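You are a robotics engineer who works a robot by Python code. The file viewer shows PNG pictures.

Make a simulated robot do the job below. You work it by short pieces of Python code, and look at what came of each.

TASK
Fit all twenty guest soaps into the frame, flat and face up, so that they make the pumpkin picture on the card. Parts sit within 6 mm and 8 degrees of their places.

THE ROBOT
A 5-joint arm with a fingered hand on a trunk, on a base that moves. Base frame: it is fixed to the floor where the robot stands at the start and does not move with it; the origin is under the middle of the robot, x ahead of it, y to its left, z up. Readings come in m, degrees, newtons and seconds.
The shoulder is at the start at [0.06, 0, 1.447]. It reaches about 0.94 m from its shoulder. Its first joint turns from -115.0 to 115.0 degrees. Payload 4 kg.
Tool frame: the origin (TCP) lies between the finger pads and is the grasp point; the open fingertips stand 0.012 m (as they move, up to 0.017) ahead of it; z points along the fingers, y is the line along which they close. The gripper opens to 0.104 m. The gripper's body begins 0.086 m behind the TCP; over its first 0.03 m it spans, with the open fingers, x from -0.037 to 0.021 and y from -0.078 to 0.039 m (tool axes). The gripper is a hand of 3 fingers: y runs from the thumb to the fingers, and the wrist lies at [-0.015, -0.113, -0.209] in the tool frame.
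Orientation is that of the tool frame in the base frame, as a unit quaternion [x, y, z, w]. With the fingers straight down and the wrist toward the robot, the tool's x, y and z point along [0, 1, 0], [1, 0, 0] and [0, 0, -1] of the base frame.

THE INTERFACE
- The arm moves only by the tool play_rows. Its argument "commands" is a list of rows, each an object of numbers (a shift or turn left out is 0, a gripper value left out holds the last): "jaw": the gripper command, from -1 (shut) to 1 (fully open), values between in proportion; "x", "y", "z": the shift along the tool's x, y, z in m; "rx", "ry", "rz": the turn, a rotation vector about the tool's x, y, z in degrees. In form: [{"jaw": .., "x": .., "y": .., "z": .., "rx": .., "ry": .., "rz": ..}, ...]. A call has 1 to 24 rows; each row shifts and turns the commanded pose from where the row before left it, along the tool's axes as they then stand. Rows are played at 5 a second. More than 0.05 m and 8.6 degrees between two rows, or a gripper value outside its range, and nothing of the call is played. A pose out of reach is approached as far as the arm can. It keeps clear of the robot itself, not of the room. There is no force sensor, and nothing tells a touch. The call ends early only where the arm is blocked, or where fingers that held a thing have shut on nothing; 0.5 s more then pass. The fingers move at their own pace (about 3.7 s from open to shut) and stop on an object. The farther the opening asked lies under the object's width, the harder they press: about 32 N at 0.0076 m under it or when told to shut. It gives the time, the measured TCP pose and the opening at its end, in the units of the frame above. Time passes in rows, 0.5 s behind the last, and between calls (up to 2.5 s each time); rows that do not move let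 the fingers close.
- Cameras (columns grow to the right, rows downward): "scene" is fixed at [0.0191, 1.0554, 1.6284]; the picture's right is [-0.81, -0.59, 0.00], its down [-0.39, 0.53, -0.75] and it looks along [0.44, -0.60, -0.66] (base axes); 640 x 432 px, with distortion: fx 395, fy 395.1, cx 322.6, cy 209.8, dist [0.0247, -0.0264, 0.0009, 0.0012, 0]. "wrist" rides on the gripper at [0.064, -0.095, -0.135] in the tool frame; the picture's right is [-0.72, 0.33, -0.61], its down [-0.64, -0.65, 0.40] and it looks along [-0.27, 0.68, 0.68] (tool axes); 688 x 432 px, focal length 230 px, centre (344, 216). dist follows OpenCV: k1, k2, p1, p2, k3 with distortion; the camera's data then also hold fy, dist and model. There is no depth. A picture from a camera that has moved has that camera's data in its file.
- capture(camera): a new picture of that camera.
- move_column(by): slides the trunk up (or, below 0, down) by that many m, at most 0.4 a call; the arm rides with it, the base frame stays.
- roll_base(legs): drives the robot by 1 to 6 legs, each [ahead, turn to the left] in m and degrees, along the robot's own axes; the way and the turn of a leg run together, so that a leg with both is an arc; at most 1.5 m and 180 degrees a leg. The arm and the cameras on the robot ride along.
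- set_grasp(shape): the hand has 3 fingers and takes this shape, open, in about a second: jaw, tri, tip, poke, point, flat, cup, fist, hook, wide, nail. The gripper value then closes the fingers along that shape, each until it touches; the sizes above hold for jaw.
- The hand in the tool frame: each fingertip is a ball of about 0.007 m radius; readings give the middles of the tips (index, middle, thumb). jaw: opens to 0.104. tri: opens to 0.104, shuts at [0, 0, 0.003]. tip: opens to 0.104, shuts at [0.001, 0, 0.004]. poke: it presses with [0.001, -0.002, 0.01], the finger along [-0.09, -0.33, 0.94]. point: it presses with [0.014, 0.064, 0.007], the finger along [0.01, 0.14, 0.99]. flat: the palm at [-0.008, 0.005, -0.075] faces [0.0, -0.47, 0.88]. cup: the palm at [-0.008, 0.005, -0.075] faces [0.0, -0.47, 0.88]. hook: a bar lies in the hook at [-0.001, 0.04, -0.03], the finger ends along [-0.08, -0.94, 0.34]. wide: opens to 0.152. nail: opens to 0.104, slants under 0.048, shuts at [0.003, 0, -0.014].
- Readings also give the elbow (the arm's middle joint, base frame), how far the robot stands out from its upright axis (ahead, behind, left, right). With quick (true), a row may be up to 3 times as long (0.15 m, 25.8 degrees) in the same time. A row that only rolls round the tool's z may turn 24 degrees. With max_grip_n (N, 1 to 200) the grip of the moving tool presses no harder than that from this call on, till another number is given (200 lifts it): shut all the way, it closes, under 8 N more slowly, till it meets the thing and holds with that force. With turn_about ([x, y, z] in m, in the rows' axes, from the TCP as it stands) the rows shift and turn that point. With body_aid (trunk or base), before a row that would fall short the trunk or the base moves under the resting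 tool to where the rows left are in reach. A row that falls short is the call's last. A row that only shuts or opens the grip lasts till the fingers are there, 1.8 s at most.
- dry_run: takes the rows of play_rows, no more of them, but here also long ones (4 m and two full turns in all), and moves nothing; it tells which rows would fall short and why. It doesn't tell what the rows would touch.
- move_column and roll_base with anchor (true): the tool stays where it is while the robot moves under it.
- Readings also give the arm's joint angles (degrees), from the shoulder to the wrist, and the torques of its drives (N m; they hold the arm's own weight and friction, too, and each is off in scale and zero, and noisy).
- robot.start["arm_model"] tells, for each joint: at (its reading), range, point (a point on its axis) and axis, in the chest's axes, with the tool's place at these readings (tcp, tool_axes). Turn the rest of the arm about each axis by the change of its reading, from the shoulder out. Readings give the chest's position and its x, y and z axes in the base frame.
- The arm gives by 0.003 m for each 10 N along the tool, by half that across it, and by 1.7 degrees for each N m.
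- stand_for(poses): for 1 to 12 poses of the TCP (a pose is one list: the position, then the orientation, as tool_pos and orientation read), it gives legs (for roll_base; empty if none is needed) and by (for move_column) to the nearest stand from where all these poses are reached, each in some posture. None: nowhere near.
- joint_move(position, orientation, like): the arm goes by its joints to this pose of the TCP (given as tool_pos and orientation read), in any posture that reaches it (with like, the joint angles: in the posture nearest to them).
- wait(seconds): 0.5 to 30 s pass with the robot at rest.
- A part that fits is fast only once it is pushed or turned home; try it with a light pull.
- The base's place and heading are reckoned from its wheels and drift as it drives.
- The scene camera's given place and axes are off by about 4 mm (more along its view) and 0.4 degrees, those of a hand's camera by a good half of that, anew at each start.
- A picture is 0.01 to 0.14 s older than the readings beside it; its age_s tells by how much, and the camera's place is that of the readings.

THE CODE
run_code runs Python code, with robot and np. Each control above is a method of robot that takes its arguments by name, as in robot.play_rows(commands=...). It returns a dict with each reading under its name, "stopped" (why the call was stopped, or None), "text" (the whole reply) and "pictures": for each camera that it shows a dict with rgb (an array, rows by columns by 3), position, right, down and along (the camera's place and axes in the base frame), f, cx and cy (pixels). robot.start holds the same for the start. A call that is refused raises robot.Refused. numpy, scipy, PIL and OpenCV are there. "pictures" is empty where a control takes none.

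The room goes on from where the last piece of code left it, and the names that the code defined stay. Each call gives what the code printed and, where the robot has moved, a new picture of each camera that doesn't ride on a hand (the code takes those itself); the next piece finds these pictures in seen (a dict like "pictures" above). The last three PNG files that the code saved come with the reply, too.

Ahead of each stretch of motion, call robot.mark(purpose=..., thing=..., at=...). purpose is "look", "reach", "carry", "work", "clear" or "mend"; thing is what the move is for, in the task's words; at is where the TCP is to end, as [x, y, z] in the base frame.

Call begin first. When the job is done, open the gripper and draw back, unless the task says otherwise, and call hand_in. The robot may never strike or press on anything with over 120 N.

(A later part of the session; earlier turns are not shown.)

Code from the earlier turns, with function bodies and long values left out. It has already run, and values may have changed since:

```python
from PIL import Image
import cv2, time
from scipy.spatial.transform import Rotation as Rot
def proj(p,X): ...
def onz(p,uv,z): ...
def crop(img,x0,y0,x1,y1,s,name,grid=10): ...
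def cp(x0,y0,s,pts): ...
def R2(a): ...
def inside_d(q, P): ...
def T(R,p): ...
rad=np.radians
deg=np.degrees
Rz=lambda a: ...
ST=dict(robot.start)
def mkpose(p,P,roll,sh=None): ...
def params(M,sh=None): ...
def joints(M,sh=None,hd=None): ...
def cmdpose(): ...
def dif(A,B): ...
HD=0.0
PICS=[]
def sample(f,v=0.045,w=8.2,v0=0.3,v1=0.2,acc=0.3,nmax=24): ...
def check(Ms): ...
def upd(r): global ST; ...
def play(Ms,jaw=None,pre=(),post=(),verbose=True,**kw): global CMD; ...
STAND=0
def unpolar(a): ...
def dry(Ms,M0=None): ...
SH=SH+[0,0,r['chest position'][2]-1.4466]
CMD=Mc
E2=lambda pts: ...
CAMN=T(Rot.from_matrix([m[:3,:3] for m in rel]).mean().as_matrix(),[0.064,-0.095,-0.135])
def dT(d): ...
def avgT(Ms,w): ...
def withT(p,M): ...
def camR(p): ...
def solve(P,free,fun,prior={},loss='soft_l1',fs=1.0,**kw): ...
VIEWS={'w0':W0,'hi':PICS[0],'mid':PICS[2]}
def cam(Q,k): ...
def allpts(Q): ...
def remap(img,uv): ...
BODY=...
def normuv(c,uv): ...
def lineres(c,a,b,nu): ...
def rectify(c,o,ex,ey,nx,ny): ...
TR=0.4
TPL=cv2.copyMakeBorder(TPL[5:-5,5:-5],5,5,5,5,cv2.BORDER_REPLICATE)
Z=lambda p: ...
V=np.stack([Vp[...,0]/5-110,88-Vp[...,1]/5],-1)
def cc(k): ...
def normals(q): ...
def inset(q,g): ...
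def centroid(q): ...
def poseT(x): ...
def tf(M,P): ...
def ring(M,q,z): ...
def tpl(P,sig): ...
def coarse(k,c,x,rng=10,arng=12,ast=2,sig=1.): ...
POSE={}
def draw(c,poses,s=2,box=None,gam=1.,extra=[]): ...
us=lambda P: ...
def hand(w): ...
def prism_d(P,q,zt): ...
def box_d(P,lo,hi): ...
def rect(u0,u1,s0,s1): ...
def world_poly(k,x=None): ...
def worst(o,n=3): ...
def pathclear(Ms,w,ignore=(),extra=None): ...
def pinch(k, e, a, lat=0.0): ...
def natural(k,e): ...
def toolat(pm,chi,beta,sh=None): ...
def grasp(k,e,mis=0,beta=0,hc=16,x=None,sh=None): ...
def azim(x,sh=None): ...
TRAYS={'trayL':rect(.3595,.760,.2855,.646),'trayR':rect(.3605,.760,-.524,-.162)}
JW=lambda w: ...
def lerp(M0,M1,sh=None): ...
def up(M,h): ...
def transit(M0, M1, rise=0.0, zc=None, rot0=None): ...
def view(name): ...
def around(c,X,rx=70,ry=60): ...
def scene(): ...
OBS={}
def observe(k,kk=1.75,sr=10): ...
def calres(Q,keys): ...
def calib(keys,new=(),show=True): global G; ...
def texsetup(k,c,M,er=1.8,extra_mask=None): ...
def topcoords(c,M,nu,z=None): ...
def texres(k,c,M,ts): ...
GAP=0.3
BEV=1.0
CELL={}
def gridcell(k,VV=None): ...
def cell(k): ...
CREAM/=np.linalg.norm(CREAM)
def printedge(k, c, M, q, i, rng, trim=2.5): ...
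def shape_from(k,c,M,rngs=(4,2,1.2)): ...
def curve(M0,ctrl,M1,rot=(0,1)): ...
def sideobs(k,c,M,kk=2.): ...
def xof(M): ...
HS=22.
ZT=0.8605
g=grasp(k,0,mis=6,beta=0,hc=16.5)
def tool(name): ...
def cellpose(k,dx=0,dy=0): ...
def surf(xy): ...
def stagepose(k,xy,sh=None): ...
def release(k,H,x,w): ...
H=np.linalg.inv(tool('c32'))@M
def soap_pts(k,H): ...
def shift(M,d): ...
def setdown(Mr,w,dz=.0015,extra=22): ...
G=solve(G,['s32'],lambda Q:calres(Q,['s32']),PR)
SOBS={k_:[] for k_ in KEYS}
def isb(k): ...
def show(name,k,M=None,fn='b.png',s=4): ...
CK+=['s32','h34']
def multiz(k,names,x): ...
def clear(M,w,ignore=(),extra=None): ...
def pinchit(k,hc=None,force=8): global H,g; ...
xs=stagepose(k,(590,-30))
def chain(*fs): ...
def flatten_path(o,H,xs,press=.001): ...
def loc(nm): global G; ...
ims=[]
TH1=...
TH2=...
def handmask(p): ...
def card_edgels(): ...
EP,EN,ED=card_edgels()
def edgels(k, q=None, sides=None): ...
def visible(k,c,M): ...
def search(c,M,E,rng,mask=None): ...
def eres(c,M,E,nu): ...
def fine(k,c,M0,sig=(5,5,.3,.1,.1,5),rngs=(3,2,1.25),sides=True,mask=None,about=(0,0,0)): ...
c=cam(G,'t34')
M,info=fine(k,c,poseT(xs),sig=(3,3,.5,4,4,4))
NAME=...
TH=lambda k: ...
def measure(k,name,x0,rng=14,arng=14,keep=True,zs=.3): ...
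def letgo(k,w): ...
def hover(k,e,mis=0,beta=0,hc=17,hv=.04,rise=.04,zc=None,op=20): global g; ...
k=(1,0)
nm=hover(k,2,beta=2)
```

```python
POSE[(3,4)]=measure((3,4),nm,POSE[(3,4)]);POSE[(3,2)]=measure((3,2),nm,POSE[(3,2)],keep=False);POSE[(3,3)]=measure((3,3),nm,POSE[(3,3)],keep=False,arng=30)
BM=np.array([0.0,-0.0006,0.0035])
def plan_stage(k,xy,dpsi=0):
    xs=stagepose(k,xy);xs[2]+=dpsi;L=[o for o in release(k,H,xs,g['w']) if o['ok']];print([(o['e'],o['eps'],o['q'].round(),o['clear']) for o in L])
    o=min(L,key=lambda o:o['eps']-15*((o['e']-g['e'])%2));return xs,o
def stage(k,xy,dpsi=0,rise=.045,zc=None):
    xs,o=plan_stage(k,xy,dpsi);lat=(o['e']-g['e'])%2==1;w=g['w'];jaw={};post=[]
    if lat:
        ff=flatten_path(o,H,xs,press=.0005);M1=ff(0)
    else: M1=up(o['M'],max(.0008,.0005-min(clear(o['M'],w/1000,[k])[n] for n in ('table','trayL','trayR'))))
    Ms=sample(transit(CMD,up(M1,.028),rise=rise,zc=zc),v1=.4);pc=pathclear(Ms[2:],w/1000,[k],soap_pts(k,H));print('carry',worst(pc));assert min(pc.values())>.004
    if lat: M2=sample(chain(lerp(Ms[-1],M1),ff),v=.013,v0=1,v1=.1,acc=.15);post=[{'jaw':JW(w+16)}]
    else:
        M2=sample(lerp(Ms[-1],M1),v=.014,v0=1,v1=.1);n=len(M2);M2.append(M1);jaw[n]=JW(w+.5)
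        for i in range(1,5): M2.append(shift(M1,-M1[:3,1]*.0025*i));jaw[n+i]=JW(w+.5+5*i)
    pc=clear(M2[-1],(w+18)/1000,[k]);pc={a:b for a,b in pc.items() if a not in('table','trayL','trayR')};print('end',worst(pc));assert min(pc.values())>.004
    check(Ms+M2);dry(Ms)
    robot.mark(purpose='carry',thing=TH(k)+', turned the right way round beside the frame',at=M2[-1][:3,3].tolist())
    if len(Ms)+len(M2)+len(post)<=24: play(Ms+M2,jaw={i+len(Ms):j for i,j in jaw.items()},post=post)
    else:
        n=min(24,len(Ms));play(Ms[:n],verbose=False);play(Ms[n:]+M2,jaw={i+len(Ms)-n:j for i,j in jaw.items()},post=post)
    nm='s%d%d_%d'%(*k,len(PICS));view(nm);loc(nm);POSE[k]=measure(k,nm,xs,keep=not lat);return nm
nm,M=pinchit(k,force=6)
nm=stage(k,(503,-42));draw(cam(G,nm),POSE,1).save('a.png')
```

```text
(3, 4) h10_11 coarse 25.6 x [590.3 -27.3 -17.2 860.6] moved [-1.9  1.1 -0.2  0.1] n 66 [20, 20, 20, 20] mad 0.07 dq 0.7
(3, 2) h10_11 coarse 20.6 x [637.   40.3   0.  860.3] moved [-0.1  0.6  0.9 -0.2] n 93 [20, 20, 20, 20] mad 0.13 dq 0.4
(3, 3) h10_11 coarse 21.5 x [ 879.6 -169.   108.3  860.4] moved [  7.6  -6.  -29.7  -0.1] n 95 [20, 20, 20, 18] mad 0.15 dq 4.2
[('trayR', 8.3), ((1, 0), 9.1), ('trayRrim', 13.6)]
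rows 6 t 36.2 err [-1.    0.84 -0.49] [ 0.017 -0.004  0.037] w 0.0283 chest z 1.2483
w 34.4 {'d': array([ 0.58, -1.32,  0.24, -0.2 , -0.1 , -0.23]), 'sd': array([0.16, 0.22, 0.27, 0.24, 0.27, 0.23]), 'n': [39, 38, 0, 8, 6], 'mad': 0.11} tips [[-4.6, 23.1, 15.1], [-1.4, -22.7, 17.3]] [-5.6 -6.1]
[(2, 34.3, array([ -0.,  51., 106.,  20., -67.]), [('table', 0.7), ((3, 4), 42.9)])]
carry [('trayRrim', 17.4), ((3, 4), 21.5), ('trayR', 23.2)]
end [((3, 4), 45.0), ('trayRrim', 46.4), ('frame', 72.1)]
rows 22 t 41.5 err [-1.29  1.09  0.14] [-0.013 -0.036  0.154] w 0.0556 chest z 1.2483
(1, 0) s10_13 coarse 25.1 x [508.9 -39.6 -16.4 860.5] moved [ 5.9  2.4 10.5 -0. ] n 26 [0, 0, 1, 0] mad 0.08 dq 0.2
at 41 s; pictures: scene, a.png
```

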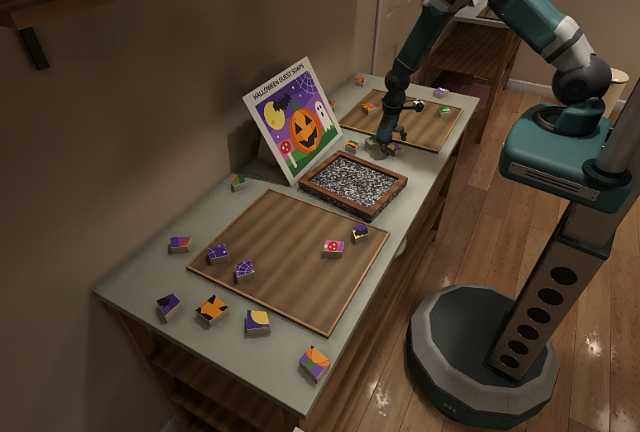

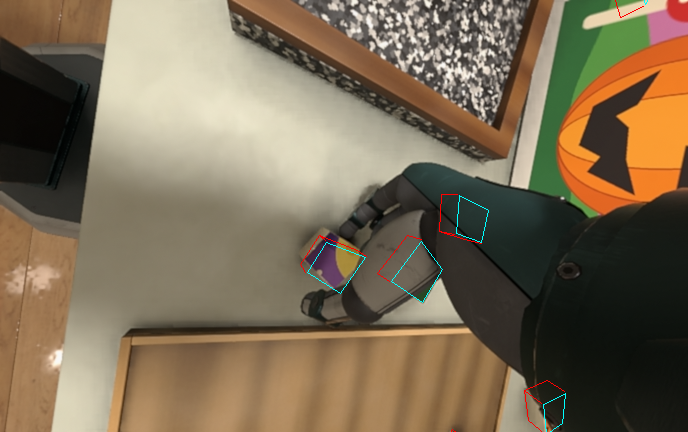

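```python
crop(255*(VIEWS[nm]['rgb']/255)**.75,270,195,400,330,6,'a.png');print(ST['fingertips'])
c=cam(G,nm);x1,e=coarse(k,c,POSE[k],rng=14,arng=40);print(x1,e)
```

```text
[[0.0008, 0.0348, 0.0046], [-0.0084, -0.0033, -0.0466], [0.0003, -0.0361, 0.003]]
[521.9496 -47.5993  17.584  860.5   ] 20.7
at 41 s; pictures: a.png
```

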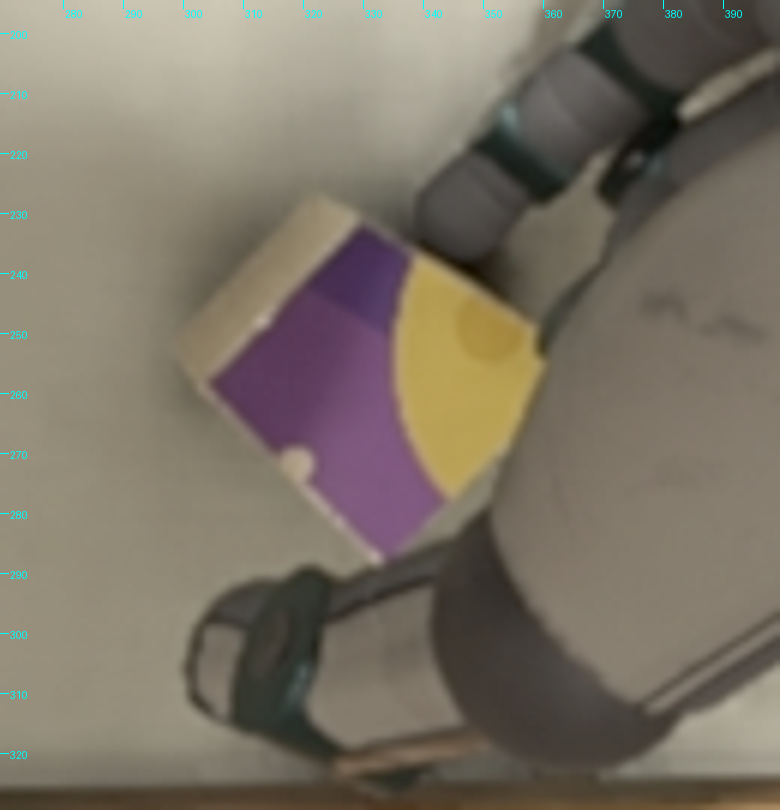

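```python
coarse_tex=coarse
def coarse(k,c,x,rng=10,arng=12,ast=2,sig=1.):
    n=rng+45;o=np.array([x[0]-n,x[1]-n,x[3]+HS])/1000
    im,ok,_=rectify(c,o,np.array([.001,0,0]),np.array([0,.001,0]),2*n+1,2*n+1);im=cv2.GaussianBlur(im,(0,0),.9)
    gx=cv2.Sobel(im,-1,1,0)/8*ok[...,None];gy=cv2.Sobel(im,-1,0,1)/8*ok[...,None];mg=np.sqrt((gx*gx+gy*gy).sum(2))[...,None]+8;gx/=mg;gy/=mg
    E=edgels(k);dv=E[:,9:12].copy();b=E[:,12]==1;dv[b]+=.5*(dv[b]@CREAM)[:,None]*CREAM;dv/=np.linalg.norm(dv,axis=1,keepdims=True)+1e-6
    w=np.where(E[:,12]==0,np.clip(np.linalg.norm(E[:,9:12],axis=1)/60,0,1),1);best=(-1e9,)
    for a in np.arange(-arng,arng+.1,ast)+x[2]:
        P=np.round(E[:,:2]@R2(rad(a)).T).astype(int)+n;Nn=E[:,6:8]@R2(rad(a)).T;sc=0
        for (i,j),nn,d,w_ in zip(P,Nn,dv,w):
            sl=np.s_[j-rng:j+rng+1,i-rng:i+rng+1];sc=sc+w_*np.maximum((gx[sl]*nn[0]+gy[sl]*nn[1])@d,0)**2
        j,i=np.unravel_index(sc.argmax(),sc.shape)
        if sc[j,i]>best[0]: best=(sc[j,i],np.array([x[0]+i-rng,x[1]+j-rng,a,x[3]]))
    return best[1],round(float(best[0]/w.sum()),2)
SOBS[k].pop();xs=stagepose(k,(503,-42));POSE[k]=measure(k,nm,xs,arng=20);show(nm,k)
```

```text
(1, 0) s10_13 coarse 0.35 x [505.5 -34.7 -27.1 860.6] moved [ 2.5  7.3 -0.2  0.1] n 41 [19, 8, 11, 20] mad 0.08 dq 0.8
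at 41 s; pictures: b.png
```

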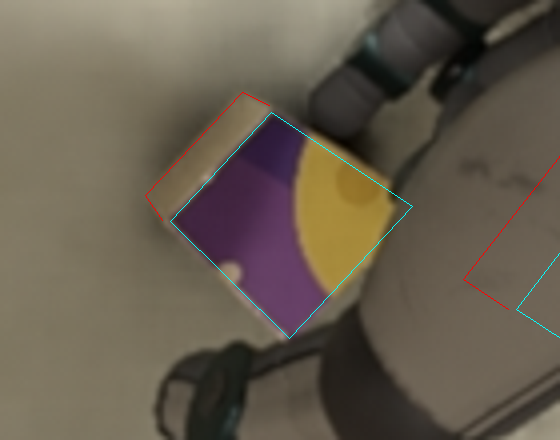

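```python
k=(2,1);nm=hover(k,0,beta=2);POSE[k]=measure(k,nm,POSE[k],arng=20);show(nm,k)
```

```text
phi 4 w 51.9 fr [ 4. -4.] [('trayR', 8.0), ((2, 1), 8.5), ('table', 16.0)]
Traceback (most recent call last):
  File "code44", line 2, in <module>
    k=(2,1);nm=hover(k,0,beta=2);POSE[k]=measure(k,nm,POSE[k],arng=20);show(nm,k)
               ~~~~~^^^^^^^^^^^^
  File "code40", line 24, in hover
    assert min(pc.values())>.003,worst(pc)
           ^^^^^^^^^^^^^^^^^^^^^
AssertionError: [((1, 0), 0.4), ('table', 18.6), ((3, 4), 20.3)]
at 41 s; pictures: scene
```

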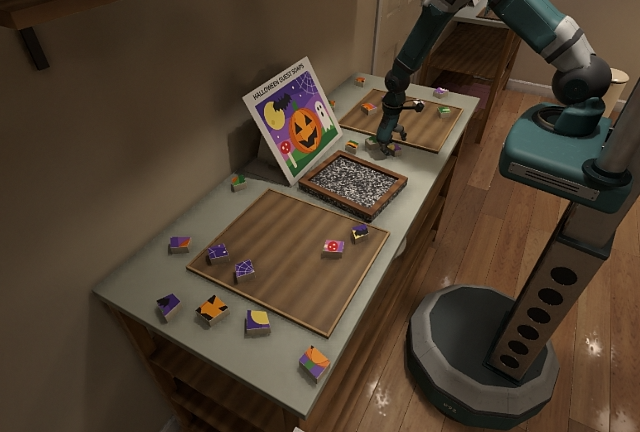

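```python
def pathclear(Ms,w,ignore=(),extra=None):
    o={}
    for M in list(Ms)+[avgT([a,b],[1,1]) for a,b in zip(Ms[:-1],Ms[1:])]:
        for k,v in clear(M,w,ignore,extra).items(): o[k]=min(v,o.get(k,9))
    return o
def hover(k,e,mis=0,beta=0,hc=17,hv=.04,rise=.06,zc=None,op=20):
    global g
    g=grasp(k,e,mis,beta,hc);print('phi',round(g['phi']),'w',round(g['w'],1),'fr',np.round(g['fr']),worst(clear(g['M'],(g['w']+op)/1000)))
    Ms=sample(transit(CMD,up(g['M'],hv),rise=rise,zc=zc));pc=pathclear(Ms[1:],max(ST['gripper_width'],(g['w']+op)/1000));check(Ms+[g['M']]);dry(Ms)
    assert min(pc.values())>.003,worst(pc)
    robot.mark(purpose='reach',thing=TH(k),at=g['M'][:3,3].tolist())
    play(Ms,jaw={2:JW(g['w']+op)});nm='h%d%d_%d'%(*k,len(PICS));view(nm);loc(nm);return nm
print([worst(clear(up(CMD,h),.0556),1) for h in (0,.005,.01,.02,.03)])
k=(2,1);nm=hover(k,0,beta=2);POSE[k]=measure(k,nm,POSE[k],arng=20);show(nm,k)
```

```text
[[((1, 0), 0.9)], [((1, 0), 0.9)], [((1, 0), 0.9)], [((1, 0), 3.0)], [((1, 0), 10.9)]]
phi 4 w 51.9 fr [ 4. -4.] [('trayR', 8.0), ((2, 1), 8.5), ('table', 16.0)]
rows 15 t 45.0 err [0.43 0.47 1.53] [ 0.152  0.351 -0.156] w 0.072 chest z 1.2483
(2, 1) h21_14 coarse 0.31 x [ 730.  -223.    67.8  868.5] moved [-2.4  3.   0.8  0. ] n 122 [19, 20, 11, 11] mad 0.1 dq 1.9
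at 45 s; pictures: scene, b.png
```

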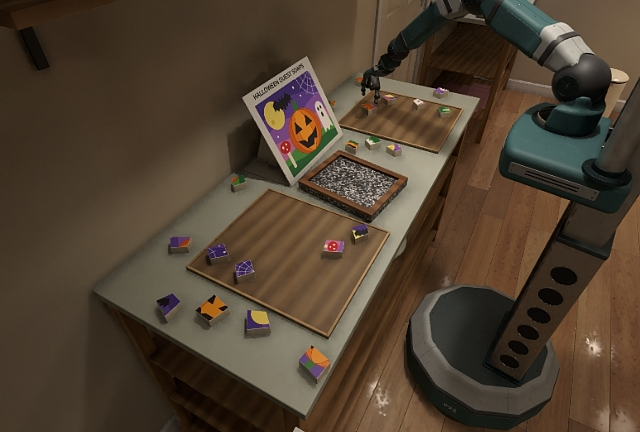

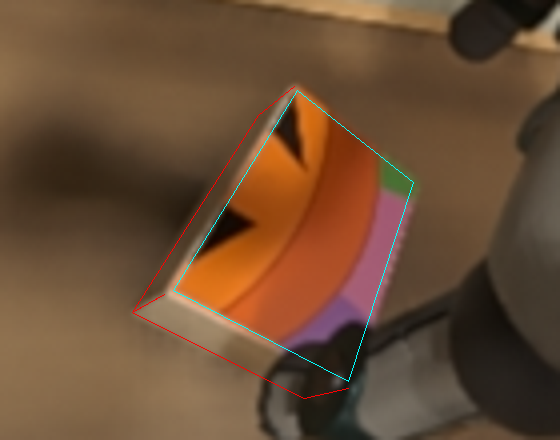

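```python
nm,M=pinchit(k,force=6)
nm=stage(k,(398,58),rise=.05);draw(cam(G,nm),POSE,1).save('a.png')
```

```text
[('trayR', 8.0), ((2, 1), 8.4), ('table', 16.0)]
rows 6 t 48.0 err [-0.19  0.54 -0.17] [ 0.047 -0.268 -0.184] w 0.0468 chest z 1.2483
w 52.2 {'d': array([-0.21,  1.02,  0.48, -0.15,  0.26,  0.61]), 'sd': array([0.15, 0.19, 0.23, 0.2 , 0.24, 0.16]), 'n': [109, 44, 0, 7, 6], 'mad': 0.17} tips [[-5.4, -30.0, 15.3], [-3.7, 33.6, 17.8]] [-4.4 -7. ]
[(0, 37.0, array([ -3.,  41., 140.,  -6., 118.]), [('table', -0.2), ('frame', 34.6)])]
carry [((1, 0), 22.1), ('table', 28.6), ('trayRrim', 32.3)]
end [('frame', 31.8), ('floor', 40.7), ((1, 0), 101.3)]
rows 24 t 53.6 err [-1.44  0.07  1.33] [-0.046  0.175 -0.281] w 0.0731 chest z 1.2483
(2, 1) s21_16 coarse 0.33 x [395.5  51.  -20.3 860.6] moved [-2.5 -7.   0.2  0.1] n 129 [19, 20, 18, 12] mad 0.11 dq 0.7
at 54 s; pictures: scene, a.png
```

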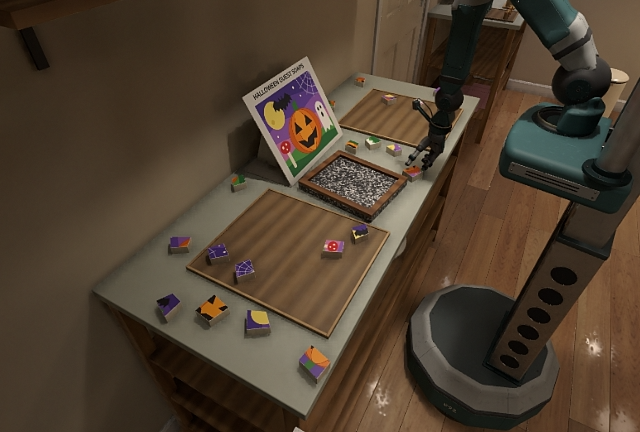

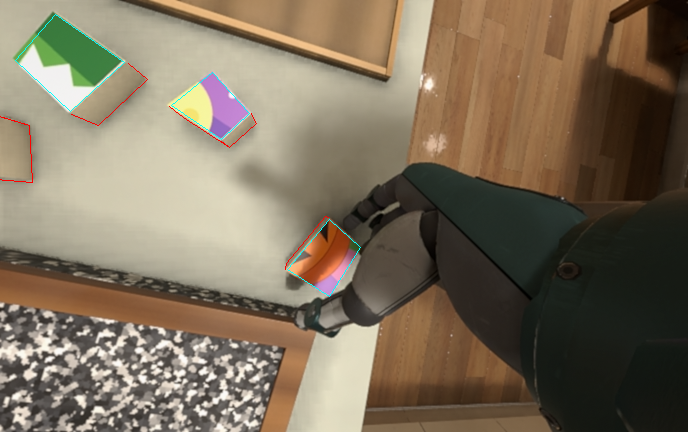

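```python
print('leg',onz(cam(G,nm),[[612,19]],0))
k=(1,1);nm=hover(k,3);POSE[k]=measure(k,nm,POSE[k],arng=20);show(nm,k)
H=np.linalg.inv(grasp(k,3,0,0,17)['M'])@poseT(POSE[k]);plan_stage(k,(555,52));
```

```text
leg [[-1.0702 -1.6149  0.    ]]
phi -1 w 44.9 fr [ 3. -3.] [((1, 1), 8.7), ('trayR', 9.5), ('table', 17.5)]
rows 16 t 57.3 err [0.59 0.54 0.8 ] [ 0.124  0.085 -0.059] w 0.067 chest z 1.2483
(1, 1) h11_17 coarse 0.26 x [ 701.3 -340.5  154.2  868.5] moved [-1.4  0.5 -0.8  0. ] n 69 [20, 9, 4, 5] mad 0.07 dq 3.7
[(2, 24.8, array([ -12.,   77.,   54.,   87., -134.]), [('frame', 12.1), ('table', 13.1)]), (3, 30.1, array([ -12.,   54.,   97.,   38., -141.]), [('table', 3.4), ('frame', 9.1)])]
at 57 s; pictures: scene, b.png
```

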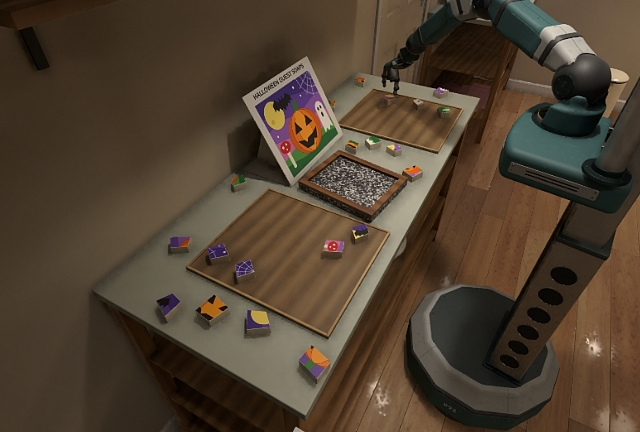

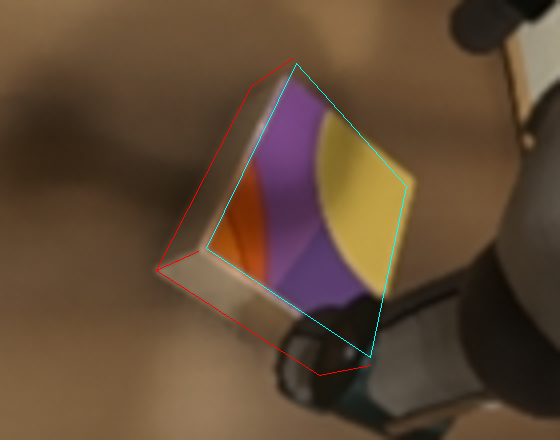

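```python
V0=V.copy()
def update_grid(verbose=True):
    global V
    ks=[k for k in CELL]
    def fn(Q):
        VV=Q['V'].reshape(5,6,2);r=[]
        for k in ks:
            q=inset(CELL[k],GAP+BEV);gq=gridcell(k,VV);n=normals(gq)
            for i in range(4): r.append(((q[[i,(i+1)%4]]-gq[i])@n[i]+Q['g'][int(isb(k)[i])])/.2)
        return r
    sg=np.full(V.shape,2.);sg[[0,-1],:,1]=.001;sg[:,[0,-1],0]=.001
    Q=solve({'V':V.ravel(),'g':np.array([1.3,1.3])},['V','g'],fn,{'V':(V0.ravel(),sg.ravel()),'g':(1.3,2)});V=Q['V'].reshape(5,6,2)
    if verbose: print('inset inner, border',Q['g'],Q['_sd']['g'],'max res',np.abs(fn(Q)).max()*.2)
del CELL[k];SOBS[k]=[];update_grid()
POSE[k]=measure(k,nm,POSE[k]);update_grid();show(nm,k)
for k_ in CELL: print(k_,(inset(CELL[k_],GAP+BEV)+cc(k_)).round(1).tolist())
```

```text
inset inner, border [1.3121 1.0233] [0.0796 0.0743] max res 0.16820965890770379
(1, 1) h11_17 coarse 0.27 x [ 701.2 -340.5  154.2  868.6] moved [-0.   0.  -0.   0.1] n 69 [20, 11, 12, 5] mad 0.07 dq 4.4
inset inner, border [1.4074 1.0233] [0.0779 0.0743] max res 4.374439652352957
(3, 2) [[-17.0, -87.0], [19.0, -87.0], [16.0, -52.6], [-27.6, -50.9]]
(3, 4) [[65.1, -87.0], [108.8, -87.1], [109.0, -49.8], [71.5, -40.3]]
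(1, 0) [[-109.1, 7.4], [-73.1, 5.5], [-71.6, 42.6], [-108.9, 36.0]]
(2, 1) [[-67.4, -45.1], [-30.8, -48.3], [-28.2, 3.9], [-70.3, 3.1]]
(1, 1) [[-74.8, 5.3], [-27.9, 7.5], [-27.0, 48.8], [-66.0, 43.2]]
at 57 s; pictures: b.png
```

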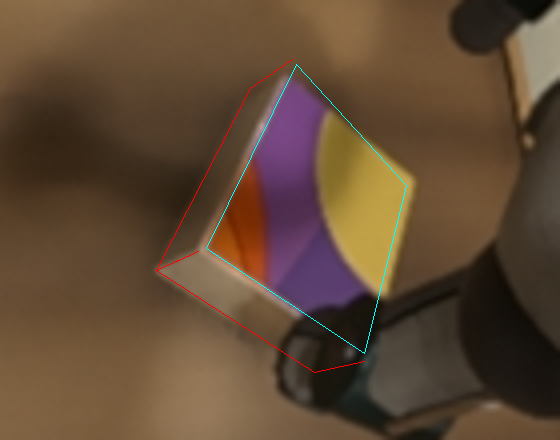

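```python
def measure(k,name,x0,rng=14,arng=14,keep=True,zs=.3,rgs=(2.5,2,1.25)):
    c=cam(G,name);x,e=coarse(k,c,x0,rng=rng,arng=arng,ast=2);q0=inset(gridcell(k),GAP+BEV);qc=inset(cell(k),GAP+BEV);q=qc.copy();n0=normals(q0);xc=x.copy()
    for rg in rgs:
        M=poseT(x);E=edgels(k,q);ii,nu,sg=search(c,M,E,rg);E=E[ii]
        kd=E[:,12];ei=np.where(kd>0,E[:,13],0).astype(int)
        def fn(Q):
            qq=Q['q'].reshape(4,2);n=normals(qq);E2_=E.copy();b=kd>0
            E2_[b,:2]=(qq[ei]+n[ei]*BEV*(kd==2)[:,None])[b];E2_[b,3:5]=(n@R2(-np.pi/2))[ei][b]
            return [eres(c,poseT(Q['x']),E2_,nu)/sg]+[((qq[[i,(i+1)%4]]-q0[i])@n0[i]-.25)/.3 for i in range(4) if isb(k)[i]]
        Q=solve({'x':x,'q':q.ravel()},['x','q'],fn,{'x':(xc,[5,5,5,zs]),'q':(qc.ravel(),.5 if SOBS[k] else 1.2)},loss='cauchy',fs=max(1.5,rg));x=Q['x'];q=Q['q'].reshape(4,2)
    r=fn(Q)[0]*sg;print(k,name,'coarse',e,'x',x.round(1),'moved',(x-x0).round(1),'n',int((kd==0).sum()),[int(((kd>0)&(ei==i)&(abs(r)<.6)).sum()) for i in range(4)],'mad',round(float(np.median(abs(r))),2),'dq',np.abs(q-qc).max().round(1))
    if keep: SOBS[k].append((name,x.copy()));CELL[k]=inset(q,-GAP-BEV)
    x[3]=x0[3];return x
del CELL[k];SOBS[k]=[];update_grid()
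POSE[k]=measure(k,nm,POSE[k]);update_grid();I1=show(nm,k)
assert abs((inset(CELL[k],GAP+BEV)+cc(k))[0,0]+70.5)<1.5
nm,M=pinchit(k,force=6)
nm=stage(k,(556,50),rise=.05);draw(cam(G,nm),POSE,1).save('a.png')
```

```text
inset inner, border [1.3121 1.0233] [0.0796 0.0743] max res 0.16821095218761983
(1, 1) h11_17 coarse 0.26 x [ 701.2 -340.6  154.3  868.5] moved [-0.  -0.   0.1 -0. ] n 69 [20, 11, 13, 12] mad 0.07 dq 2.2
inset inner, border [1.5068 1.0233] [0.0798 0.0743] max res 1.3310055704262882
[('trayR', 9.5), ((1, 1), 10.8), ('table', 17.5)]
rows 6 t 60.5 err [1.   1.04 0.9 ] [ 0.102  0.256 -0.017] w 0.0384 chest z 1.2483
w 42.3 {'d': array([ 1.32, -0.57,  0.46, -0.03,  0.11,  0.46]), 'sd': array([0.22, 0.16, 0.26, 0.23, 0.23, 0.21]), 'n': [61, 32, 0, 21, 13], 'mad': 0.17} tips [[-29.7, 5.2, 15.6], [23.7, 2.4, 17.0]] [-4.9 -6.2]
[(2, 24.9, array([ -12.,   77.,   54.,   87., -140.]), [('table', 14.2), ('frame', 15.3)]), (3, 37.2, array([ -11.,   50.,  107.,   22., -149.]), [('table', 0.4), ('frame', 12.1)])]
carry [((3, 4), 16.6), ((3, 2), 22.0), ('frame', 25.1)]
end [((3, 2), 11.2), ('frame', 12.4), ('floor', 21.5)]
rows 9 t 68.8 err [-0.11 -1.38  0.59] [0.007 0.021 0.058] w 0.0592 chest z 1.2483
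(1, 1) s11_19 coarse 0.33 x [555.6  48.7 -18.2 860.6] moved [-0.4 -1.3 -0.7  0.1] n 67 [20, 13, 0, 17] mad 0.08 dq 1.2
at 69 s; pictures: scene, b.png, a.png
```

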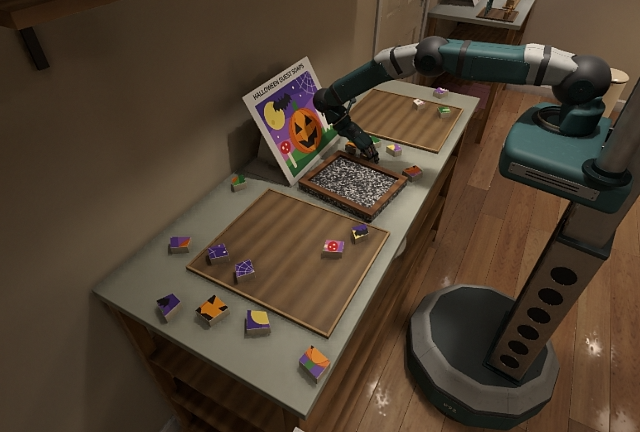

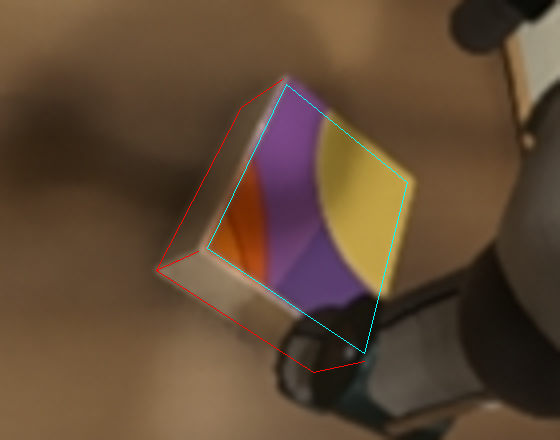

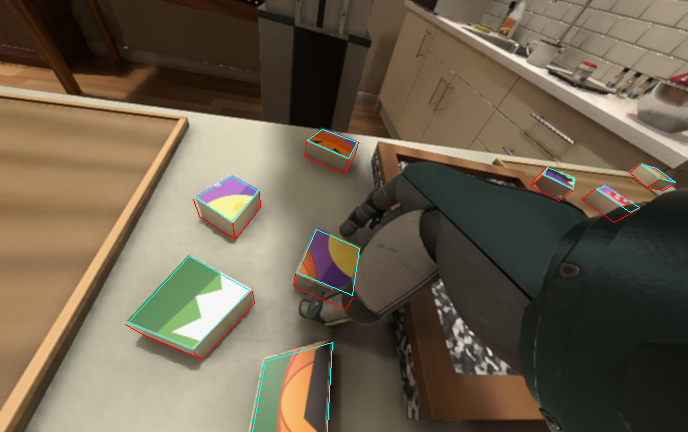

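```python
k=(2,4);nm=hover(k,3);POSE[k]=measure(k,nm,POSE[k],arng=20);show(nm,k)
```

```text
phi -19 w 41.9 fr [-6.  6.] [((2, 4), 9.0), ('trayR', 9.2), ('table', 17.2)]
rows 25 t 74.8 err [-1.05 -0.54 -0.31] [-0.007 -0.029  0.003] w 0.0628 chest z 1.2483
(2, 4) h24_20 coarse 0.54 x [ 586.1 -382.9  159.9  868.4] moved [ 0.2 -0.8 -2.1 -0.1] n 41 [19, 20, 18, 14] mad 0.08 dq 2.8
at 75 s; pictures: scene, b.png
```

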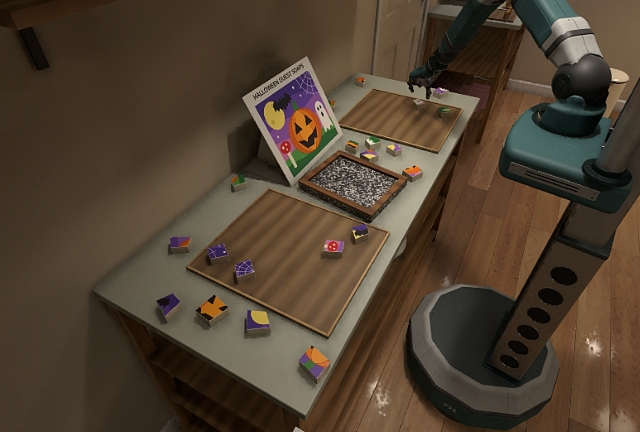

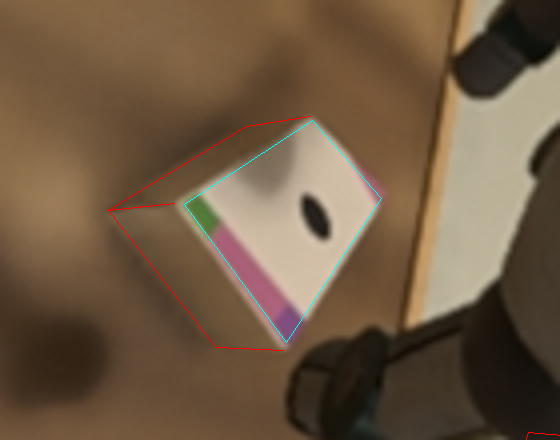

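```python
H=np.linalg.inv(grasp(k,3,0,0,17)['M'])@poseT(POSE[k]);plan_stage(k,(474,52))
nm,M=pinchit(k,force=6)
nm=stage(k,(474,52),rise=.05);draw(cam(G,nm),POSE,1).save('a.png');update_grid()
k=(3,0);nm=hover(k,3);POSE[k]=measure(k,nm,POSE[k],arng=20);show(nm,k)
```

```text
[(2, 43.0, array([ -13.,   72.,   70.,   85., -143.]), [((1, 1), 15.8), ('table', 16.6)])]
[('trayR', 9.2), ((2, 4), 9.4), ('table', 17.2)]
rows 6 t 77.8 err [-0.3  -0.77  0.24] [-0.13  -0.215  0.232] w 0.0361 chest z 1.2483
w 41.7 {'d': array([ 1.04, -0.22,  0.08, -0.68,  0.17, -0.19]), 'sd': array([0.3 , 0.24, 0.27, 0.24, 0.21, 0.25]), 'n': [32, 10, 33, 17, 18], 'mad': 0.27} tips [[-24.6, -5.2, 16.3], [28.2, -0.2, 17.5]] [-4.9 -6.3]
[(2, 43.6, array([ -14.,   72.,   70.,   85., -143.]), [('table', 16.5), ((1, 1), 16.8)])]
carry [((1, 0), 14.5), ((1, 1), 19.7), ('frame', 22.5)]
end [((1, 1), 7.2), ((2, 1), 11.6), ('frame', 23.5)]
rows 9 t 86.1 err [-0.01 -1.03  2.12] [-0.089  0.054 -0.056] w 0.0589 chest z 1.2483
(2, 4) s24_22 coarse 0.47 x [473.1  49.6 -19.1 860.5] moved [-0.9 -2.4  0.3 -0. ] n 40 [19, 16, 1, 14] mad 0.09 dq 0.2
inset inner, border [1.656  1.0531] [0.0687 0.0676] max res 1.097637478772672
phi 3 w 42.6 fr [ 3. -3.] [((3, 0), 8.9), ('trayR', 9.5), ('table', 17.5)]
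rows 30 t 93.5 err [ 0.47 -0.15  0.4 ] [ 0.068 -0.051 -0.037] w 0.0633 chest z 1.2483
(3, 0) h30_23 coarse 0.43 x [ 472.4 -378.7  131.1  868.6] moved [-1.9  0.5  2.1  0.1] n 46 [20, 10, 7, 20] mad 0.07 dq 2.5
at 93 s; pictures: scene, a.png, b.png
```

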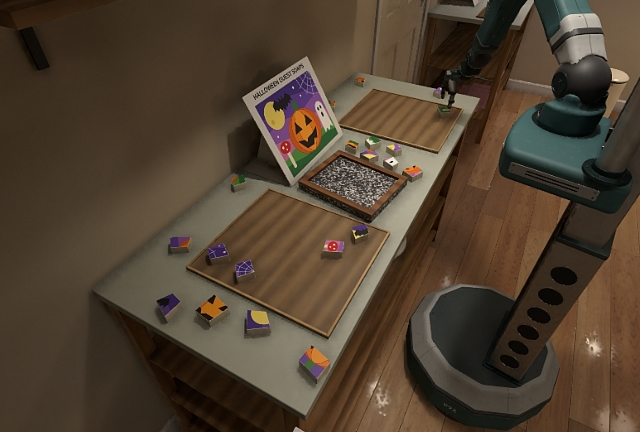

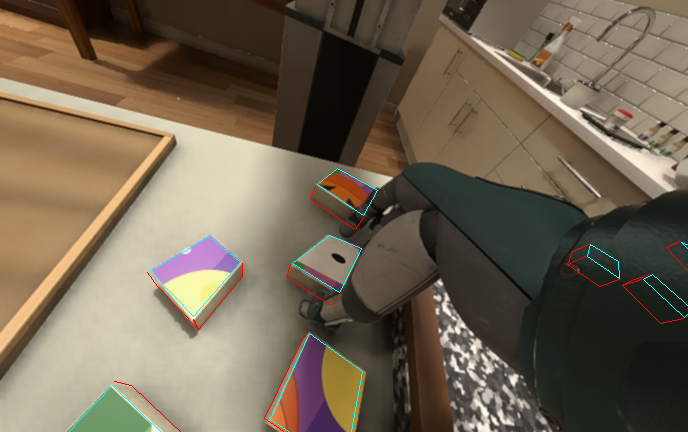

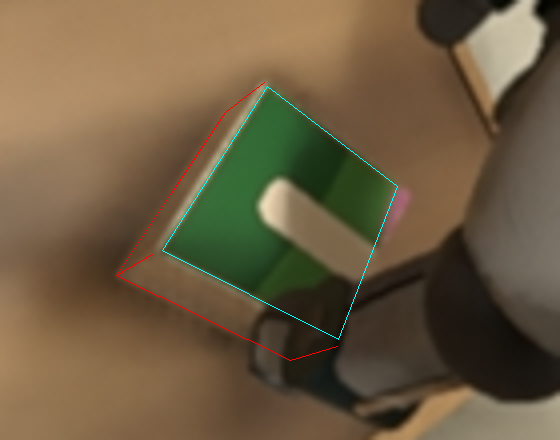

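```python
V0[3,0,1]=-41;del CELL[k];SOBS[k]=[];update_grid();POSE[k]=measure(k,nm,POSE[k]);show(nm,k)
nm,M=pinchit(k,force=6)
nm=stage(k,(420,-40),rise=.05);draw(cam(G,nm),POSE,1).save('a.png')
cs=cam(G,'scene');print('leg foot',us(onz(cs,cp(330,0,3,[[313,724]]),0)))
```

```text
inset inner, border [1.6558 1.0531] [0.0687 0.0676] max res 1.0952323569349471
(3, 0) h30_23 coarse 0.42 x [ 472.4 -378.7  131.1  868.5] moved [ 0. -0. -0.  0.] n 53 [20, 11, 7, 19] mad 0.05 dq 1.9
[((3, 0), 8.8), ('trayR', 9.5), ('table', 17.5)]
rows 6 t 96.6 err [-0.38  0.58  0.7 ] [ 0.078  0.184 -0.047] w 0.0352 chest z 1.2483
w 43.3 {'d': array([ 0.77, -1.18,  0.4 ,  0.13, -0.36,  0.08]), 'sd': array([0.22, 0.15, 0.25, 0.25, 0.2 , 0.18]), 'n': [46, 42, 0, 9, 6], 'mad': 0.12} tips [[-25.2, -1.6, 16.7], [27.3, 2.5, 16.9]] [-3.3 -6.1]
[(2, 12.3, array([   1.,   60.,   95.,   66., -160.]), [('table', 13.5), ((1, 0), 15.4)]), (3, 28.9, array([   2.,   43.,  127.,   18., -164.]), [('table', 3.9), ((1, 0), 35.1)])]
carry [('trayRrim', 23.4), ((2, 1), 25.5), ('table', 28.0)]
end [((1, 0), 11.3), ((2, 1), 33.4), ('trayRrim', 47.1)]
rows 12 t 105.2 err [ 1.1  -0.36 -0.27] [0.101 0.218 0.044] w 0.0625 chest z 1.2483
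(3, 0) s30_25 coarse 0.46 x [420.6 -40.1 -19.8 860.6] moved [ 0.6 -0.1  1.   0.1] n 48 [20, 15, 0, 16] mad 0.07 dq 0.3
leg foot [[ 0.3525 -0.64  ]]
at 105 s; pictures: scene, b.png, a.png
```

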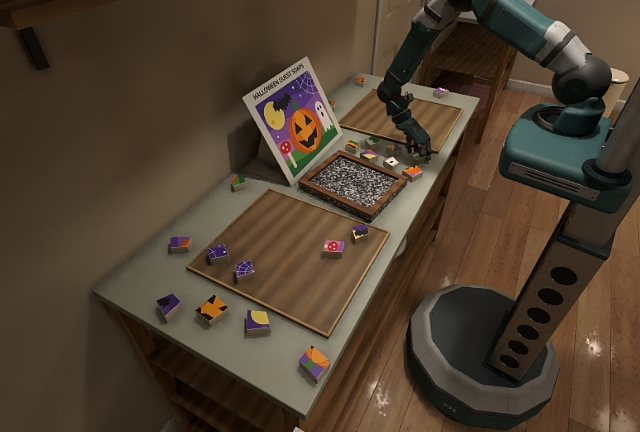

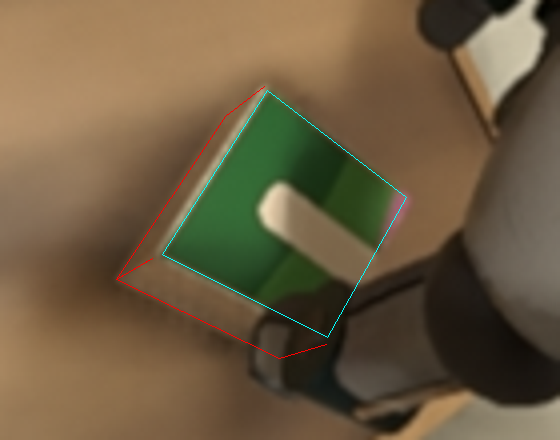

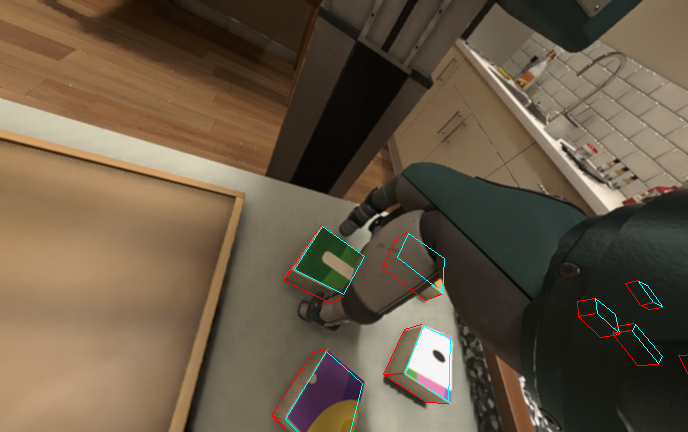

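```python
ODO=np.eye(4)
def meas(st=None):
    st=st or ST
    return st.get('ODO',np.eye(4))@T(Rot.from_quat(st['orientation']).as_matrix(),st['tool_pos'])
def toolnom(p):
    if 'nom' not in p: p['nom']=avgT([p['cmd'],meas(p['st']),p['st'].get('ODO',np.eye(4))@T(camR(p),p['position'])@np.linalg.inv(CAMN)],[1,1,1])
    return p['nom']
CK+=[n for n in VIEWS if n[0] in 'st' and n not in CK and len(OBS.get(n,([],))[0])>=4];print(CK);calib(CK,show=False);print(G['mount'],G['F'],G['_sd']['mount'])
for n in CK[2:]: print(n,*dif(VIEWS[n]['cmd'],tool(n)),*dif(meas(VIEWS[n]['st']),tool(n)))
M1=mkpose(unpolar([10,.53,.985]),143,0)
Ms=sample(transit(CMD,M1,rise=.05),w=8.5,v0=.5,v1=.5);print(len(Ms),worst(pathclear(Ms[1:],.063)));check(Ms);dry(Ms)
robot.mark(purpose='reach',thing=TH((3,3)),at=[0.88,-0.169,0.881])
play(Ms)
def drive(legs):
    global CMD,SH,HD,STAND
    Bo=T(Rz(HD),SH);Ml=np.linalg.inv(Bo)@CMD
    r=robot.roll_base(legs=legs);STAND+=1;upd(r);print(r['stopped'],r['robot x, y, heading'],r['t'],r['chest position'],r['gripper_width'])
    CMD=ODO@cmdpose()[0];Bn=CMD@np.linalg.inv(Ml);SH=np.r_[Bn[:2,3],SH[2]];HD=deg(np.arctan2(Bn[1,0],Bn[0,0]));print(SH,HD,params(CMD))
drive([[0,-80],[0.42,0],[0,87]])
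```

```text
['scene', 'w0', 'hi', 'mid', 'h32', 'g32', 'c32', 'r32', 's32', 'h34', 't34', 's10_13', 's21_16', 's11_19']
[ 1.3248 -0.44   -2.652  -0.0592  0.0134 -0.0752] [514.8223 214.7271  -0.3014 221.8694 177.1737  19.7115 892.1245 881.604 ] [0.2891 0.2698 0.4426 0.0463 0.0474 0.0602]
hi [-1.52  1.44  0.59] [ 0.149 -0.051 -0.171] [ 0.38 -0.06 -0.01] [-0.016  0.105  0.011]
mid [-0.15  0.51  0.48] [-0.05  -0.045 -0.131] [-0.57  0.02  0.16] [-0.133  0.033 -0.107]
h32 [ 0.42  0.91 -0.47] [-0.038 -0.044  0.145] [ 0.06 -0.94  1.04] [ 0.015 -0.13   0.047]
g32 [0.58 0.05 0.16] [-0.116 -0.009  0.116] [-0.39  0.39  0.34] [ 0.042 -0.024  0.043]
c32 [ 0.5   0.32 -0.59] [-0.045  0.094  0.047] [-0.57  0.39  0.35] [ 0.005 -0.052 -0.041]
r32 [ 0.49  0.68 -0.66] [ 0.083  0.084 -0.106] [-1.19  0.29 -1.6 ] [-0.038 -0.052 -0.05 ]
s32 [0.07 0.32 0.2 ] [-0.09  -0.043  0.127] [-0.25  0.32  0.3 ] [ 0.041 -0.1    0.089]
h34 [-0.21  0.06 -0.46] [-0.152  0.078  0.177] [-0.73 -0.01 -0.63] [-0.037  0.098 -0.027]
t34 [0.65 0.21 0.79] [ 0.049 -0.016 -0.029] [-0.3   1.12 -0.4 ] [ 0.086 -0.013  0.113]
s10_13 [-0.64  0.76  0.12] [-0.073  0.025 -0.01 ] [ 0.65 -0.33 -0.02] [-0.06   0.061 -0.164]
s21_16 [-0.76 -0.52  1.45] [-0.007 -0.021 -0.228] [ 0.68 -0.6   0.11] [ 0.039 -0.196  0.053]
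s11_19 [-0.21 -0.23  0.34] [-0.038 -0.039 -0.002] [-0.1   1.15 -0.25] [-0.045 -0.06  -0.059]
22 [((3, 0), 35.5), ((1, 0), 44.2), ('table', 53.5)]
rows 22 t 110.2 err [ 0.25  0.37 -0.1 ] [-0.075 -0.084 -0.028] w 0.0624 chest z 1.2483
None [0.0948, -0.4232, 5.8] 120.0 [0.0944, -0.4208, 1.2467] 0.0624
[ 0.1537 -0.4156  1.2483] 5.960489526864614 {'th': np.float64(14.331303011660951), 'P': np.float64(143.02621842037567), 'roll': np.float64(-0.040114140517304005), 'off': np.float64(-0.04095781686663817), 'r': np.float64(0.41635224881626004), 'dz': np.float64(-0.0528320573850698)}
at 120 s; pictures: scene
```

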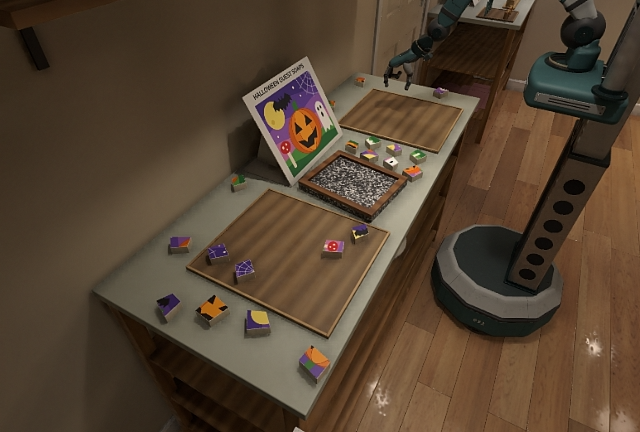

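```python
nm='R1';c=view(nm)
def outline():
    X=allpts(G);L=[np.vstack([X[n],X[n][:1]]) for n in ('fo','fi','co','ci')]+[np.c_[np.vstack([q,q[:1]]),[ZT+.015]*5] for q in TRAYS.values()]
    return [np.linspace(a,b,8)[i:i+2] for P in L for a,b in zip(P,P[1:]) for i in range(7)]
draw(c,POSE,2,extra=outline()).crop((0,0,1000,864)).save('a.png')
```

```text
at 120 s; pictures: a.png
```

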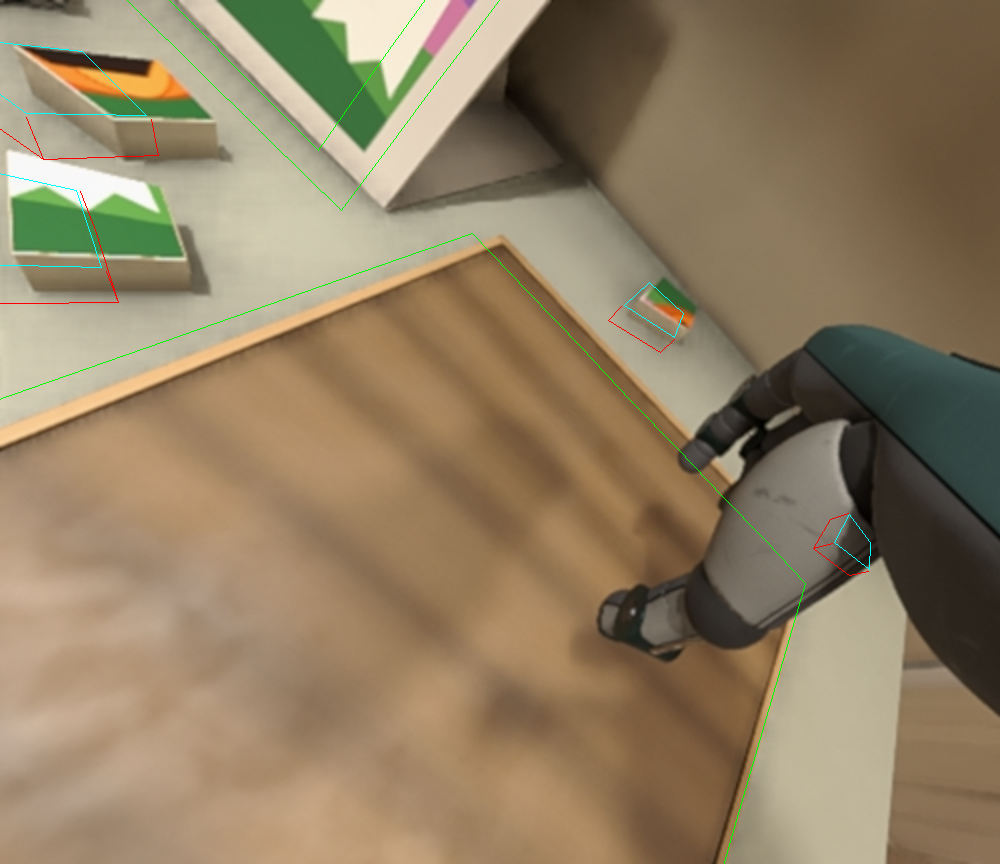

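```python
def planar(d,about):
    R=Rz(d[2]);a=np.r_[about[:2],0];return T(R,a-R@a+np.r_[d[:2],0]/1000)
def applyfix(Dm):
    global ODO,CMD,SH,HD
    ODO=Dm@ODO;CMD=Dm@CMD;SH=tf(Dm,SH);HD+=deg(np.arctan2(Dm[1,0],Dm[0,0]));ST['ODO']=ODO.copy()
    for p in PICS:
        if p['stand']==STAND: p['cmd']=Dm@p['cmd'];p['st']['ODO']=ODO.copy();p.pop('nom',None)
def camM(c): return T(camR(c),c['position'])
def fix_clicks(nm,X,uv):
    c=cam(G,nm);Q=solve({'d':np.zeros(3)},['d'],lambda Q:[proj(withT(c,planar(Q['d'],SH)@camM(c)),X)-uv]);applyfix(planar(Q['d'],SH));print(Q['d'],(proj(cam(G,nm),X)-uv).round(1).tolist())
def fix_edges(nm,soaps=()):
    for kk in (3,2,1.5):
        c=cam(G,nm);observe(nm,kk,12);eo,ti=OBS[nm];X=allpts(G);so=[]
        for k in soaps:
            M=poseT(POSE[k]);E=edgels(k);ii,nu,sg=search(c,M,E,kk);so.append((M,E[ii],nu,sg))
        Xt=onz(cam(G,'mid'),ti[:,:2],G['F'][7]/1000) if len(ti) else None
        def fn(Q):
            c2=withT(c,planar(Q['d'],SH)@camM(c))
            return [lineres(c2,X[n][i],X[n][(i+1)%4],nu)/.6 for n,i,nu in eo]+[eres(c2,M,E,nu)/sg/3 for M,E,nu,sg in so]+([(proj(c2,Xt)-ti[:,2:])/.3] if len(ti) else [])
        Q=solve({'d':np.zeros(3)},['d'],fn);applyfix(planar(Q['d'],SH));print(Q['d'],Q['_sd']['d'])
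X=allpts(G);top=lambda k:ring(poseT(POSE[k]),inset(cell(k),GAP),HS)
fix_clicks(nm,np.array([X['co'][2],X['ci'][2],top((3,2))[1],top((3,2))[0],top((3,4))[1],top((3,4))[0],np.r_[TRAYS['trayR'][2],ZT+.015],top((3,3))[0]]),E2([[388,208],[364,152],[217,121],[117,118],[188,257],[11,254],[501,234],[662,277]]))
fix_edges(nm,[(3,2),(3,4),(3,3)]);print(SH,us(SH),HD)
draw(cam(G,nm),POSE,1,extra=outline()).save('a.png')
for k_,e in (((3,3),0),((2,3),2),((1,4),1)):
    g_=grasp(k_,e,0,0,17);print(k_,round(g_['phi']),joints(g_['M']),worst(clear(g_['M'],(g_['w']+20)/1000)))
```

```text
[-26.55     2.629   -0.1786] [[-2.2, -0.6], [-0.1, -0.7], [1.0, -0.1], [-1.3, 0.6], [0.9, 1.2], [-0.2, -0.5], [0.7, -2.6], [18.4, 14.7]]
[ 1.8253 -1.462   0.196 ] [0.2784 0.3554 0.0382]
[ 0.27   -0.3083  0.0356] [0.276  0.3518 0.0377]
[ 0.0022 -0.0008  0.0005] [0.2749 0.3503 0.0376]
[ 0.1292 -0.4148  1.2483] [ 0.0755 -0.4278] 6.0139705360587445
(3, 3) -6 (array([-11.4607,  91.9904,  21.7826,  28.8318,  -9.7098]), np.float64(0.6956277517730508)) [((3, 3), 8.6), ('table', 9.4), ('wall', 12.8)]
(2, 3) -9 (array([  9.048 ,  83.876 ,  38.3959,  19.7265, -15.3457]), np.float64(0.6800049288978881)) [((2, 3), 8.5), ('table', 9.3), ('wall', 20.3)]
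(1, 4) -8 (array([ 24.5234,  49.1832, 127.3568, -34.2593, -13.0428]), np.float64(0.3749853274917208)) [((1, 4), 8.9), ('table', 9.4), ('trayRrim', 75.0)]
at 120 s; pictures: a.png
```

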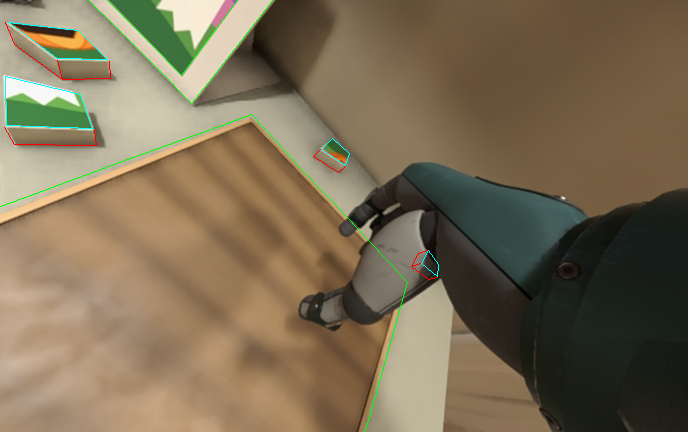

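```python
k=(3,3);POSE[k]=measure(k,nm,POSE[k],keep=False);print(joints(grasp(k,0,0,-3,17)['M']))
print('wall foot',us(onz(cam(G,nm),E2([[592,180],[758,372]]),ZT)))
nm=hover(k,0,beta=-3,rise=0,zc=.96,op=18);POSE[k]=measure(k,nm,POSE[k],arng=20);show(nm,k)
H=np.linalg.inv(grasp(k,0,0,-3,17)['M'])@poseT(POSE[k]);plan_stage(k,(555,-160));
```

```text
(3, 3) R1 coarse 0.34 x [ 878.4 -168.   108.6  860.5] moved [-1.1  1.   0.3 -0. ] n 82 [20, 20, 20, 20] mad 0.14 dq 2.1
(array([-11.5634,  86.4575,  34.0499,  19.0509,  -9.9213]), np.float64(0.6854878119312939))
wall foot [[ 0.9172 -0.1382]
 [ 0.916  -0.3898]]
phi -6 w 42.5 fr [ 7. -7.] [((3, 3), 7.8), ('table', 8.5), ('wall', 16.1)]
rows 8 t 122.1 err [-0.49  0.04  0.4 ] [ 0.069  0.138 -0.079] w 0.0624 chest z 1.2467
(3, 3) h33_27 coarse 0.38 x [ 875.9 -168.5  108.5  860.5] moved [-2.6 -0.5 -0.1  0. ] n 85 [20, 20, 14, 9] mad 0.14 dq 0.9
[(0, 39.7, array([-22.,  48., 109.,  24., 134.]), [('trayR', 2.0), ('table', 10.0)]), (1, 36.7, array([-20.,  88.,  33., 109., 119.]), [('trayR', 16.5), ('table', 24.5)])]
at 122 s; pictures: scene, b.png
```

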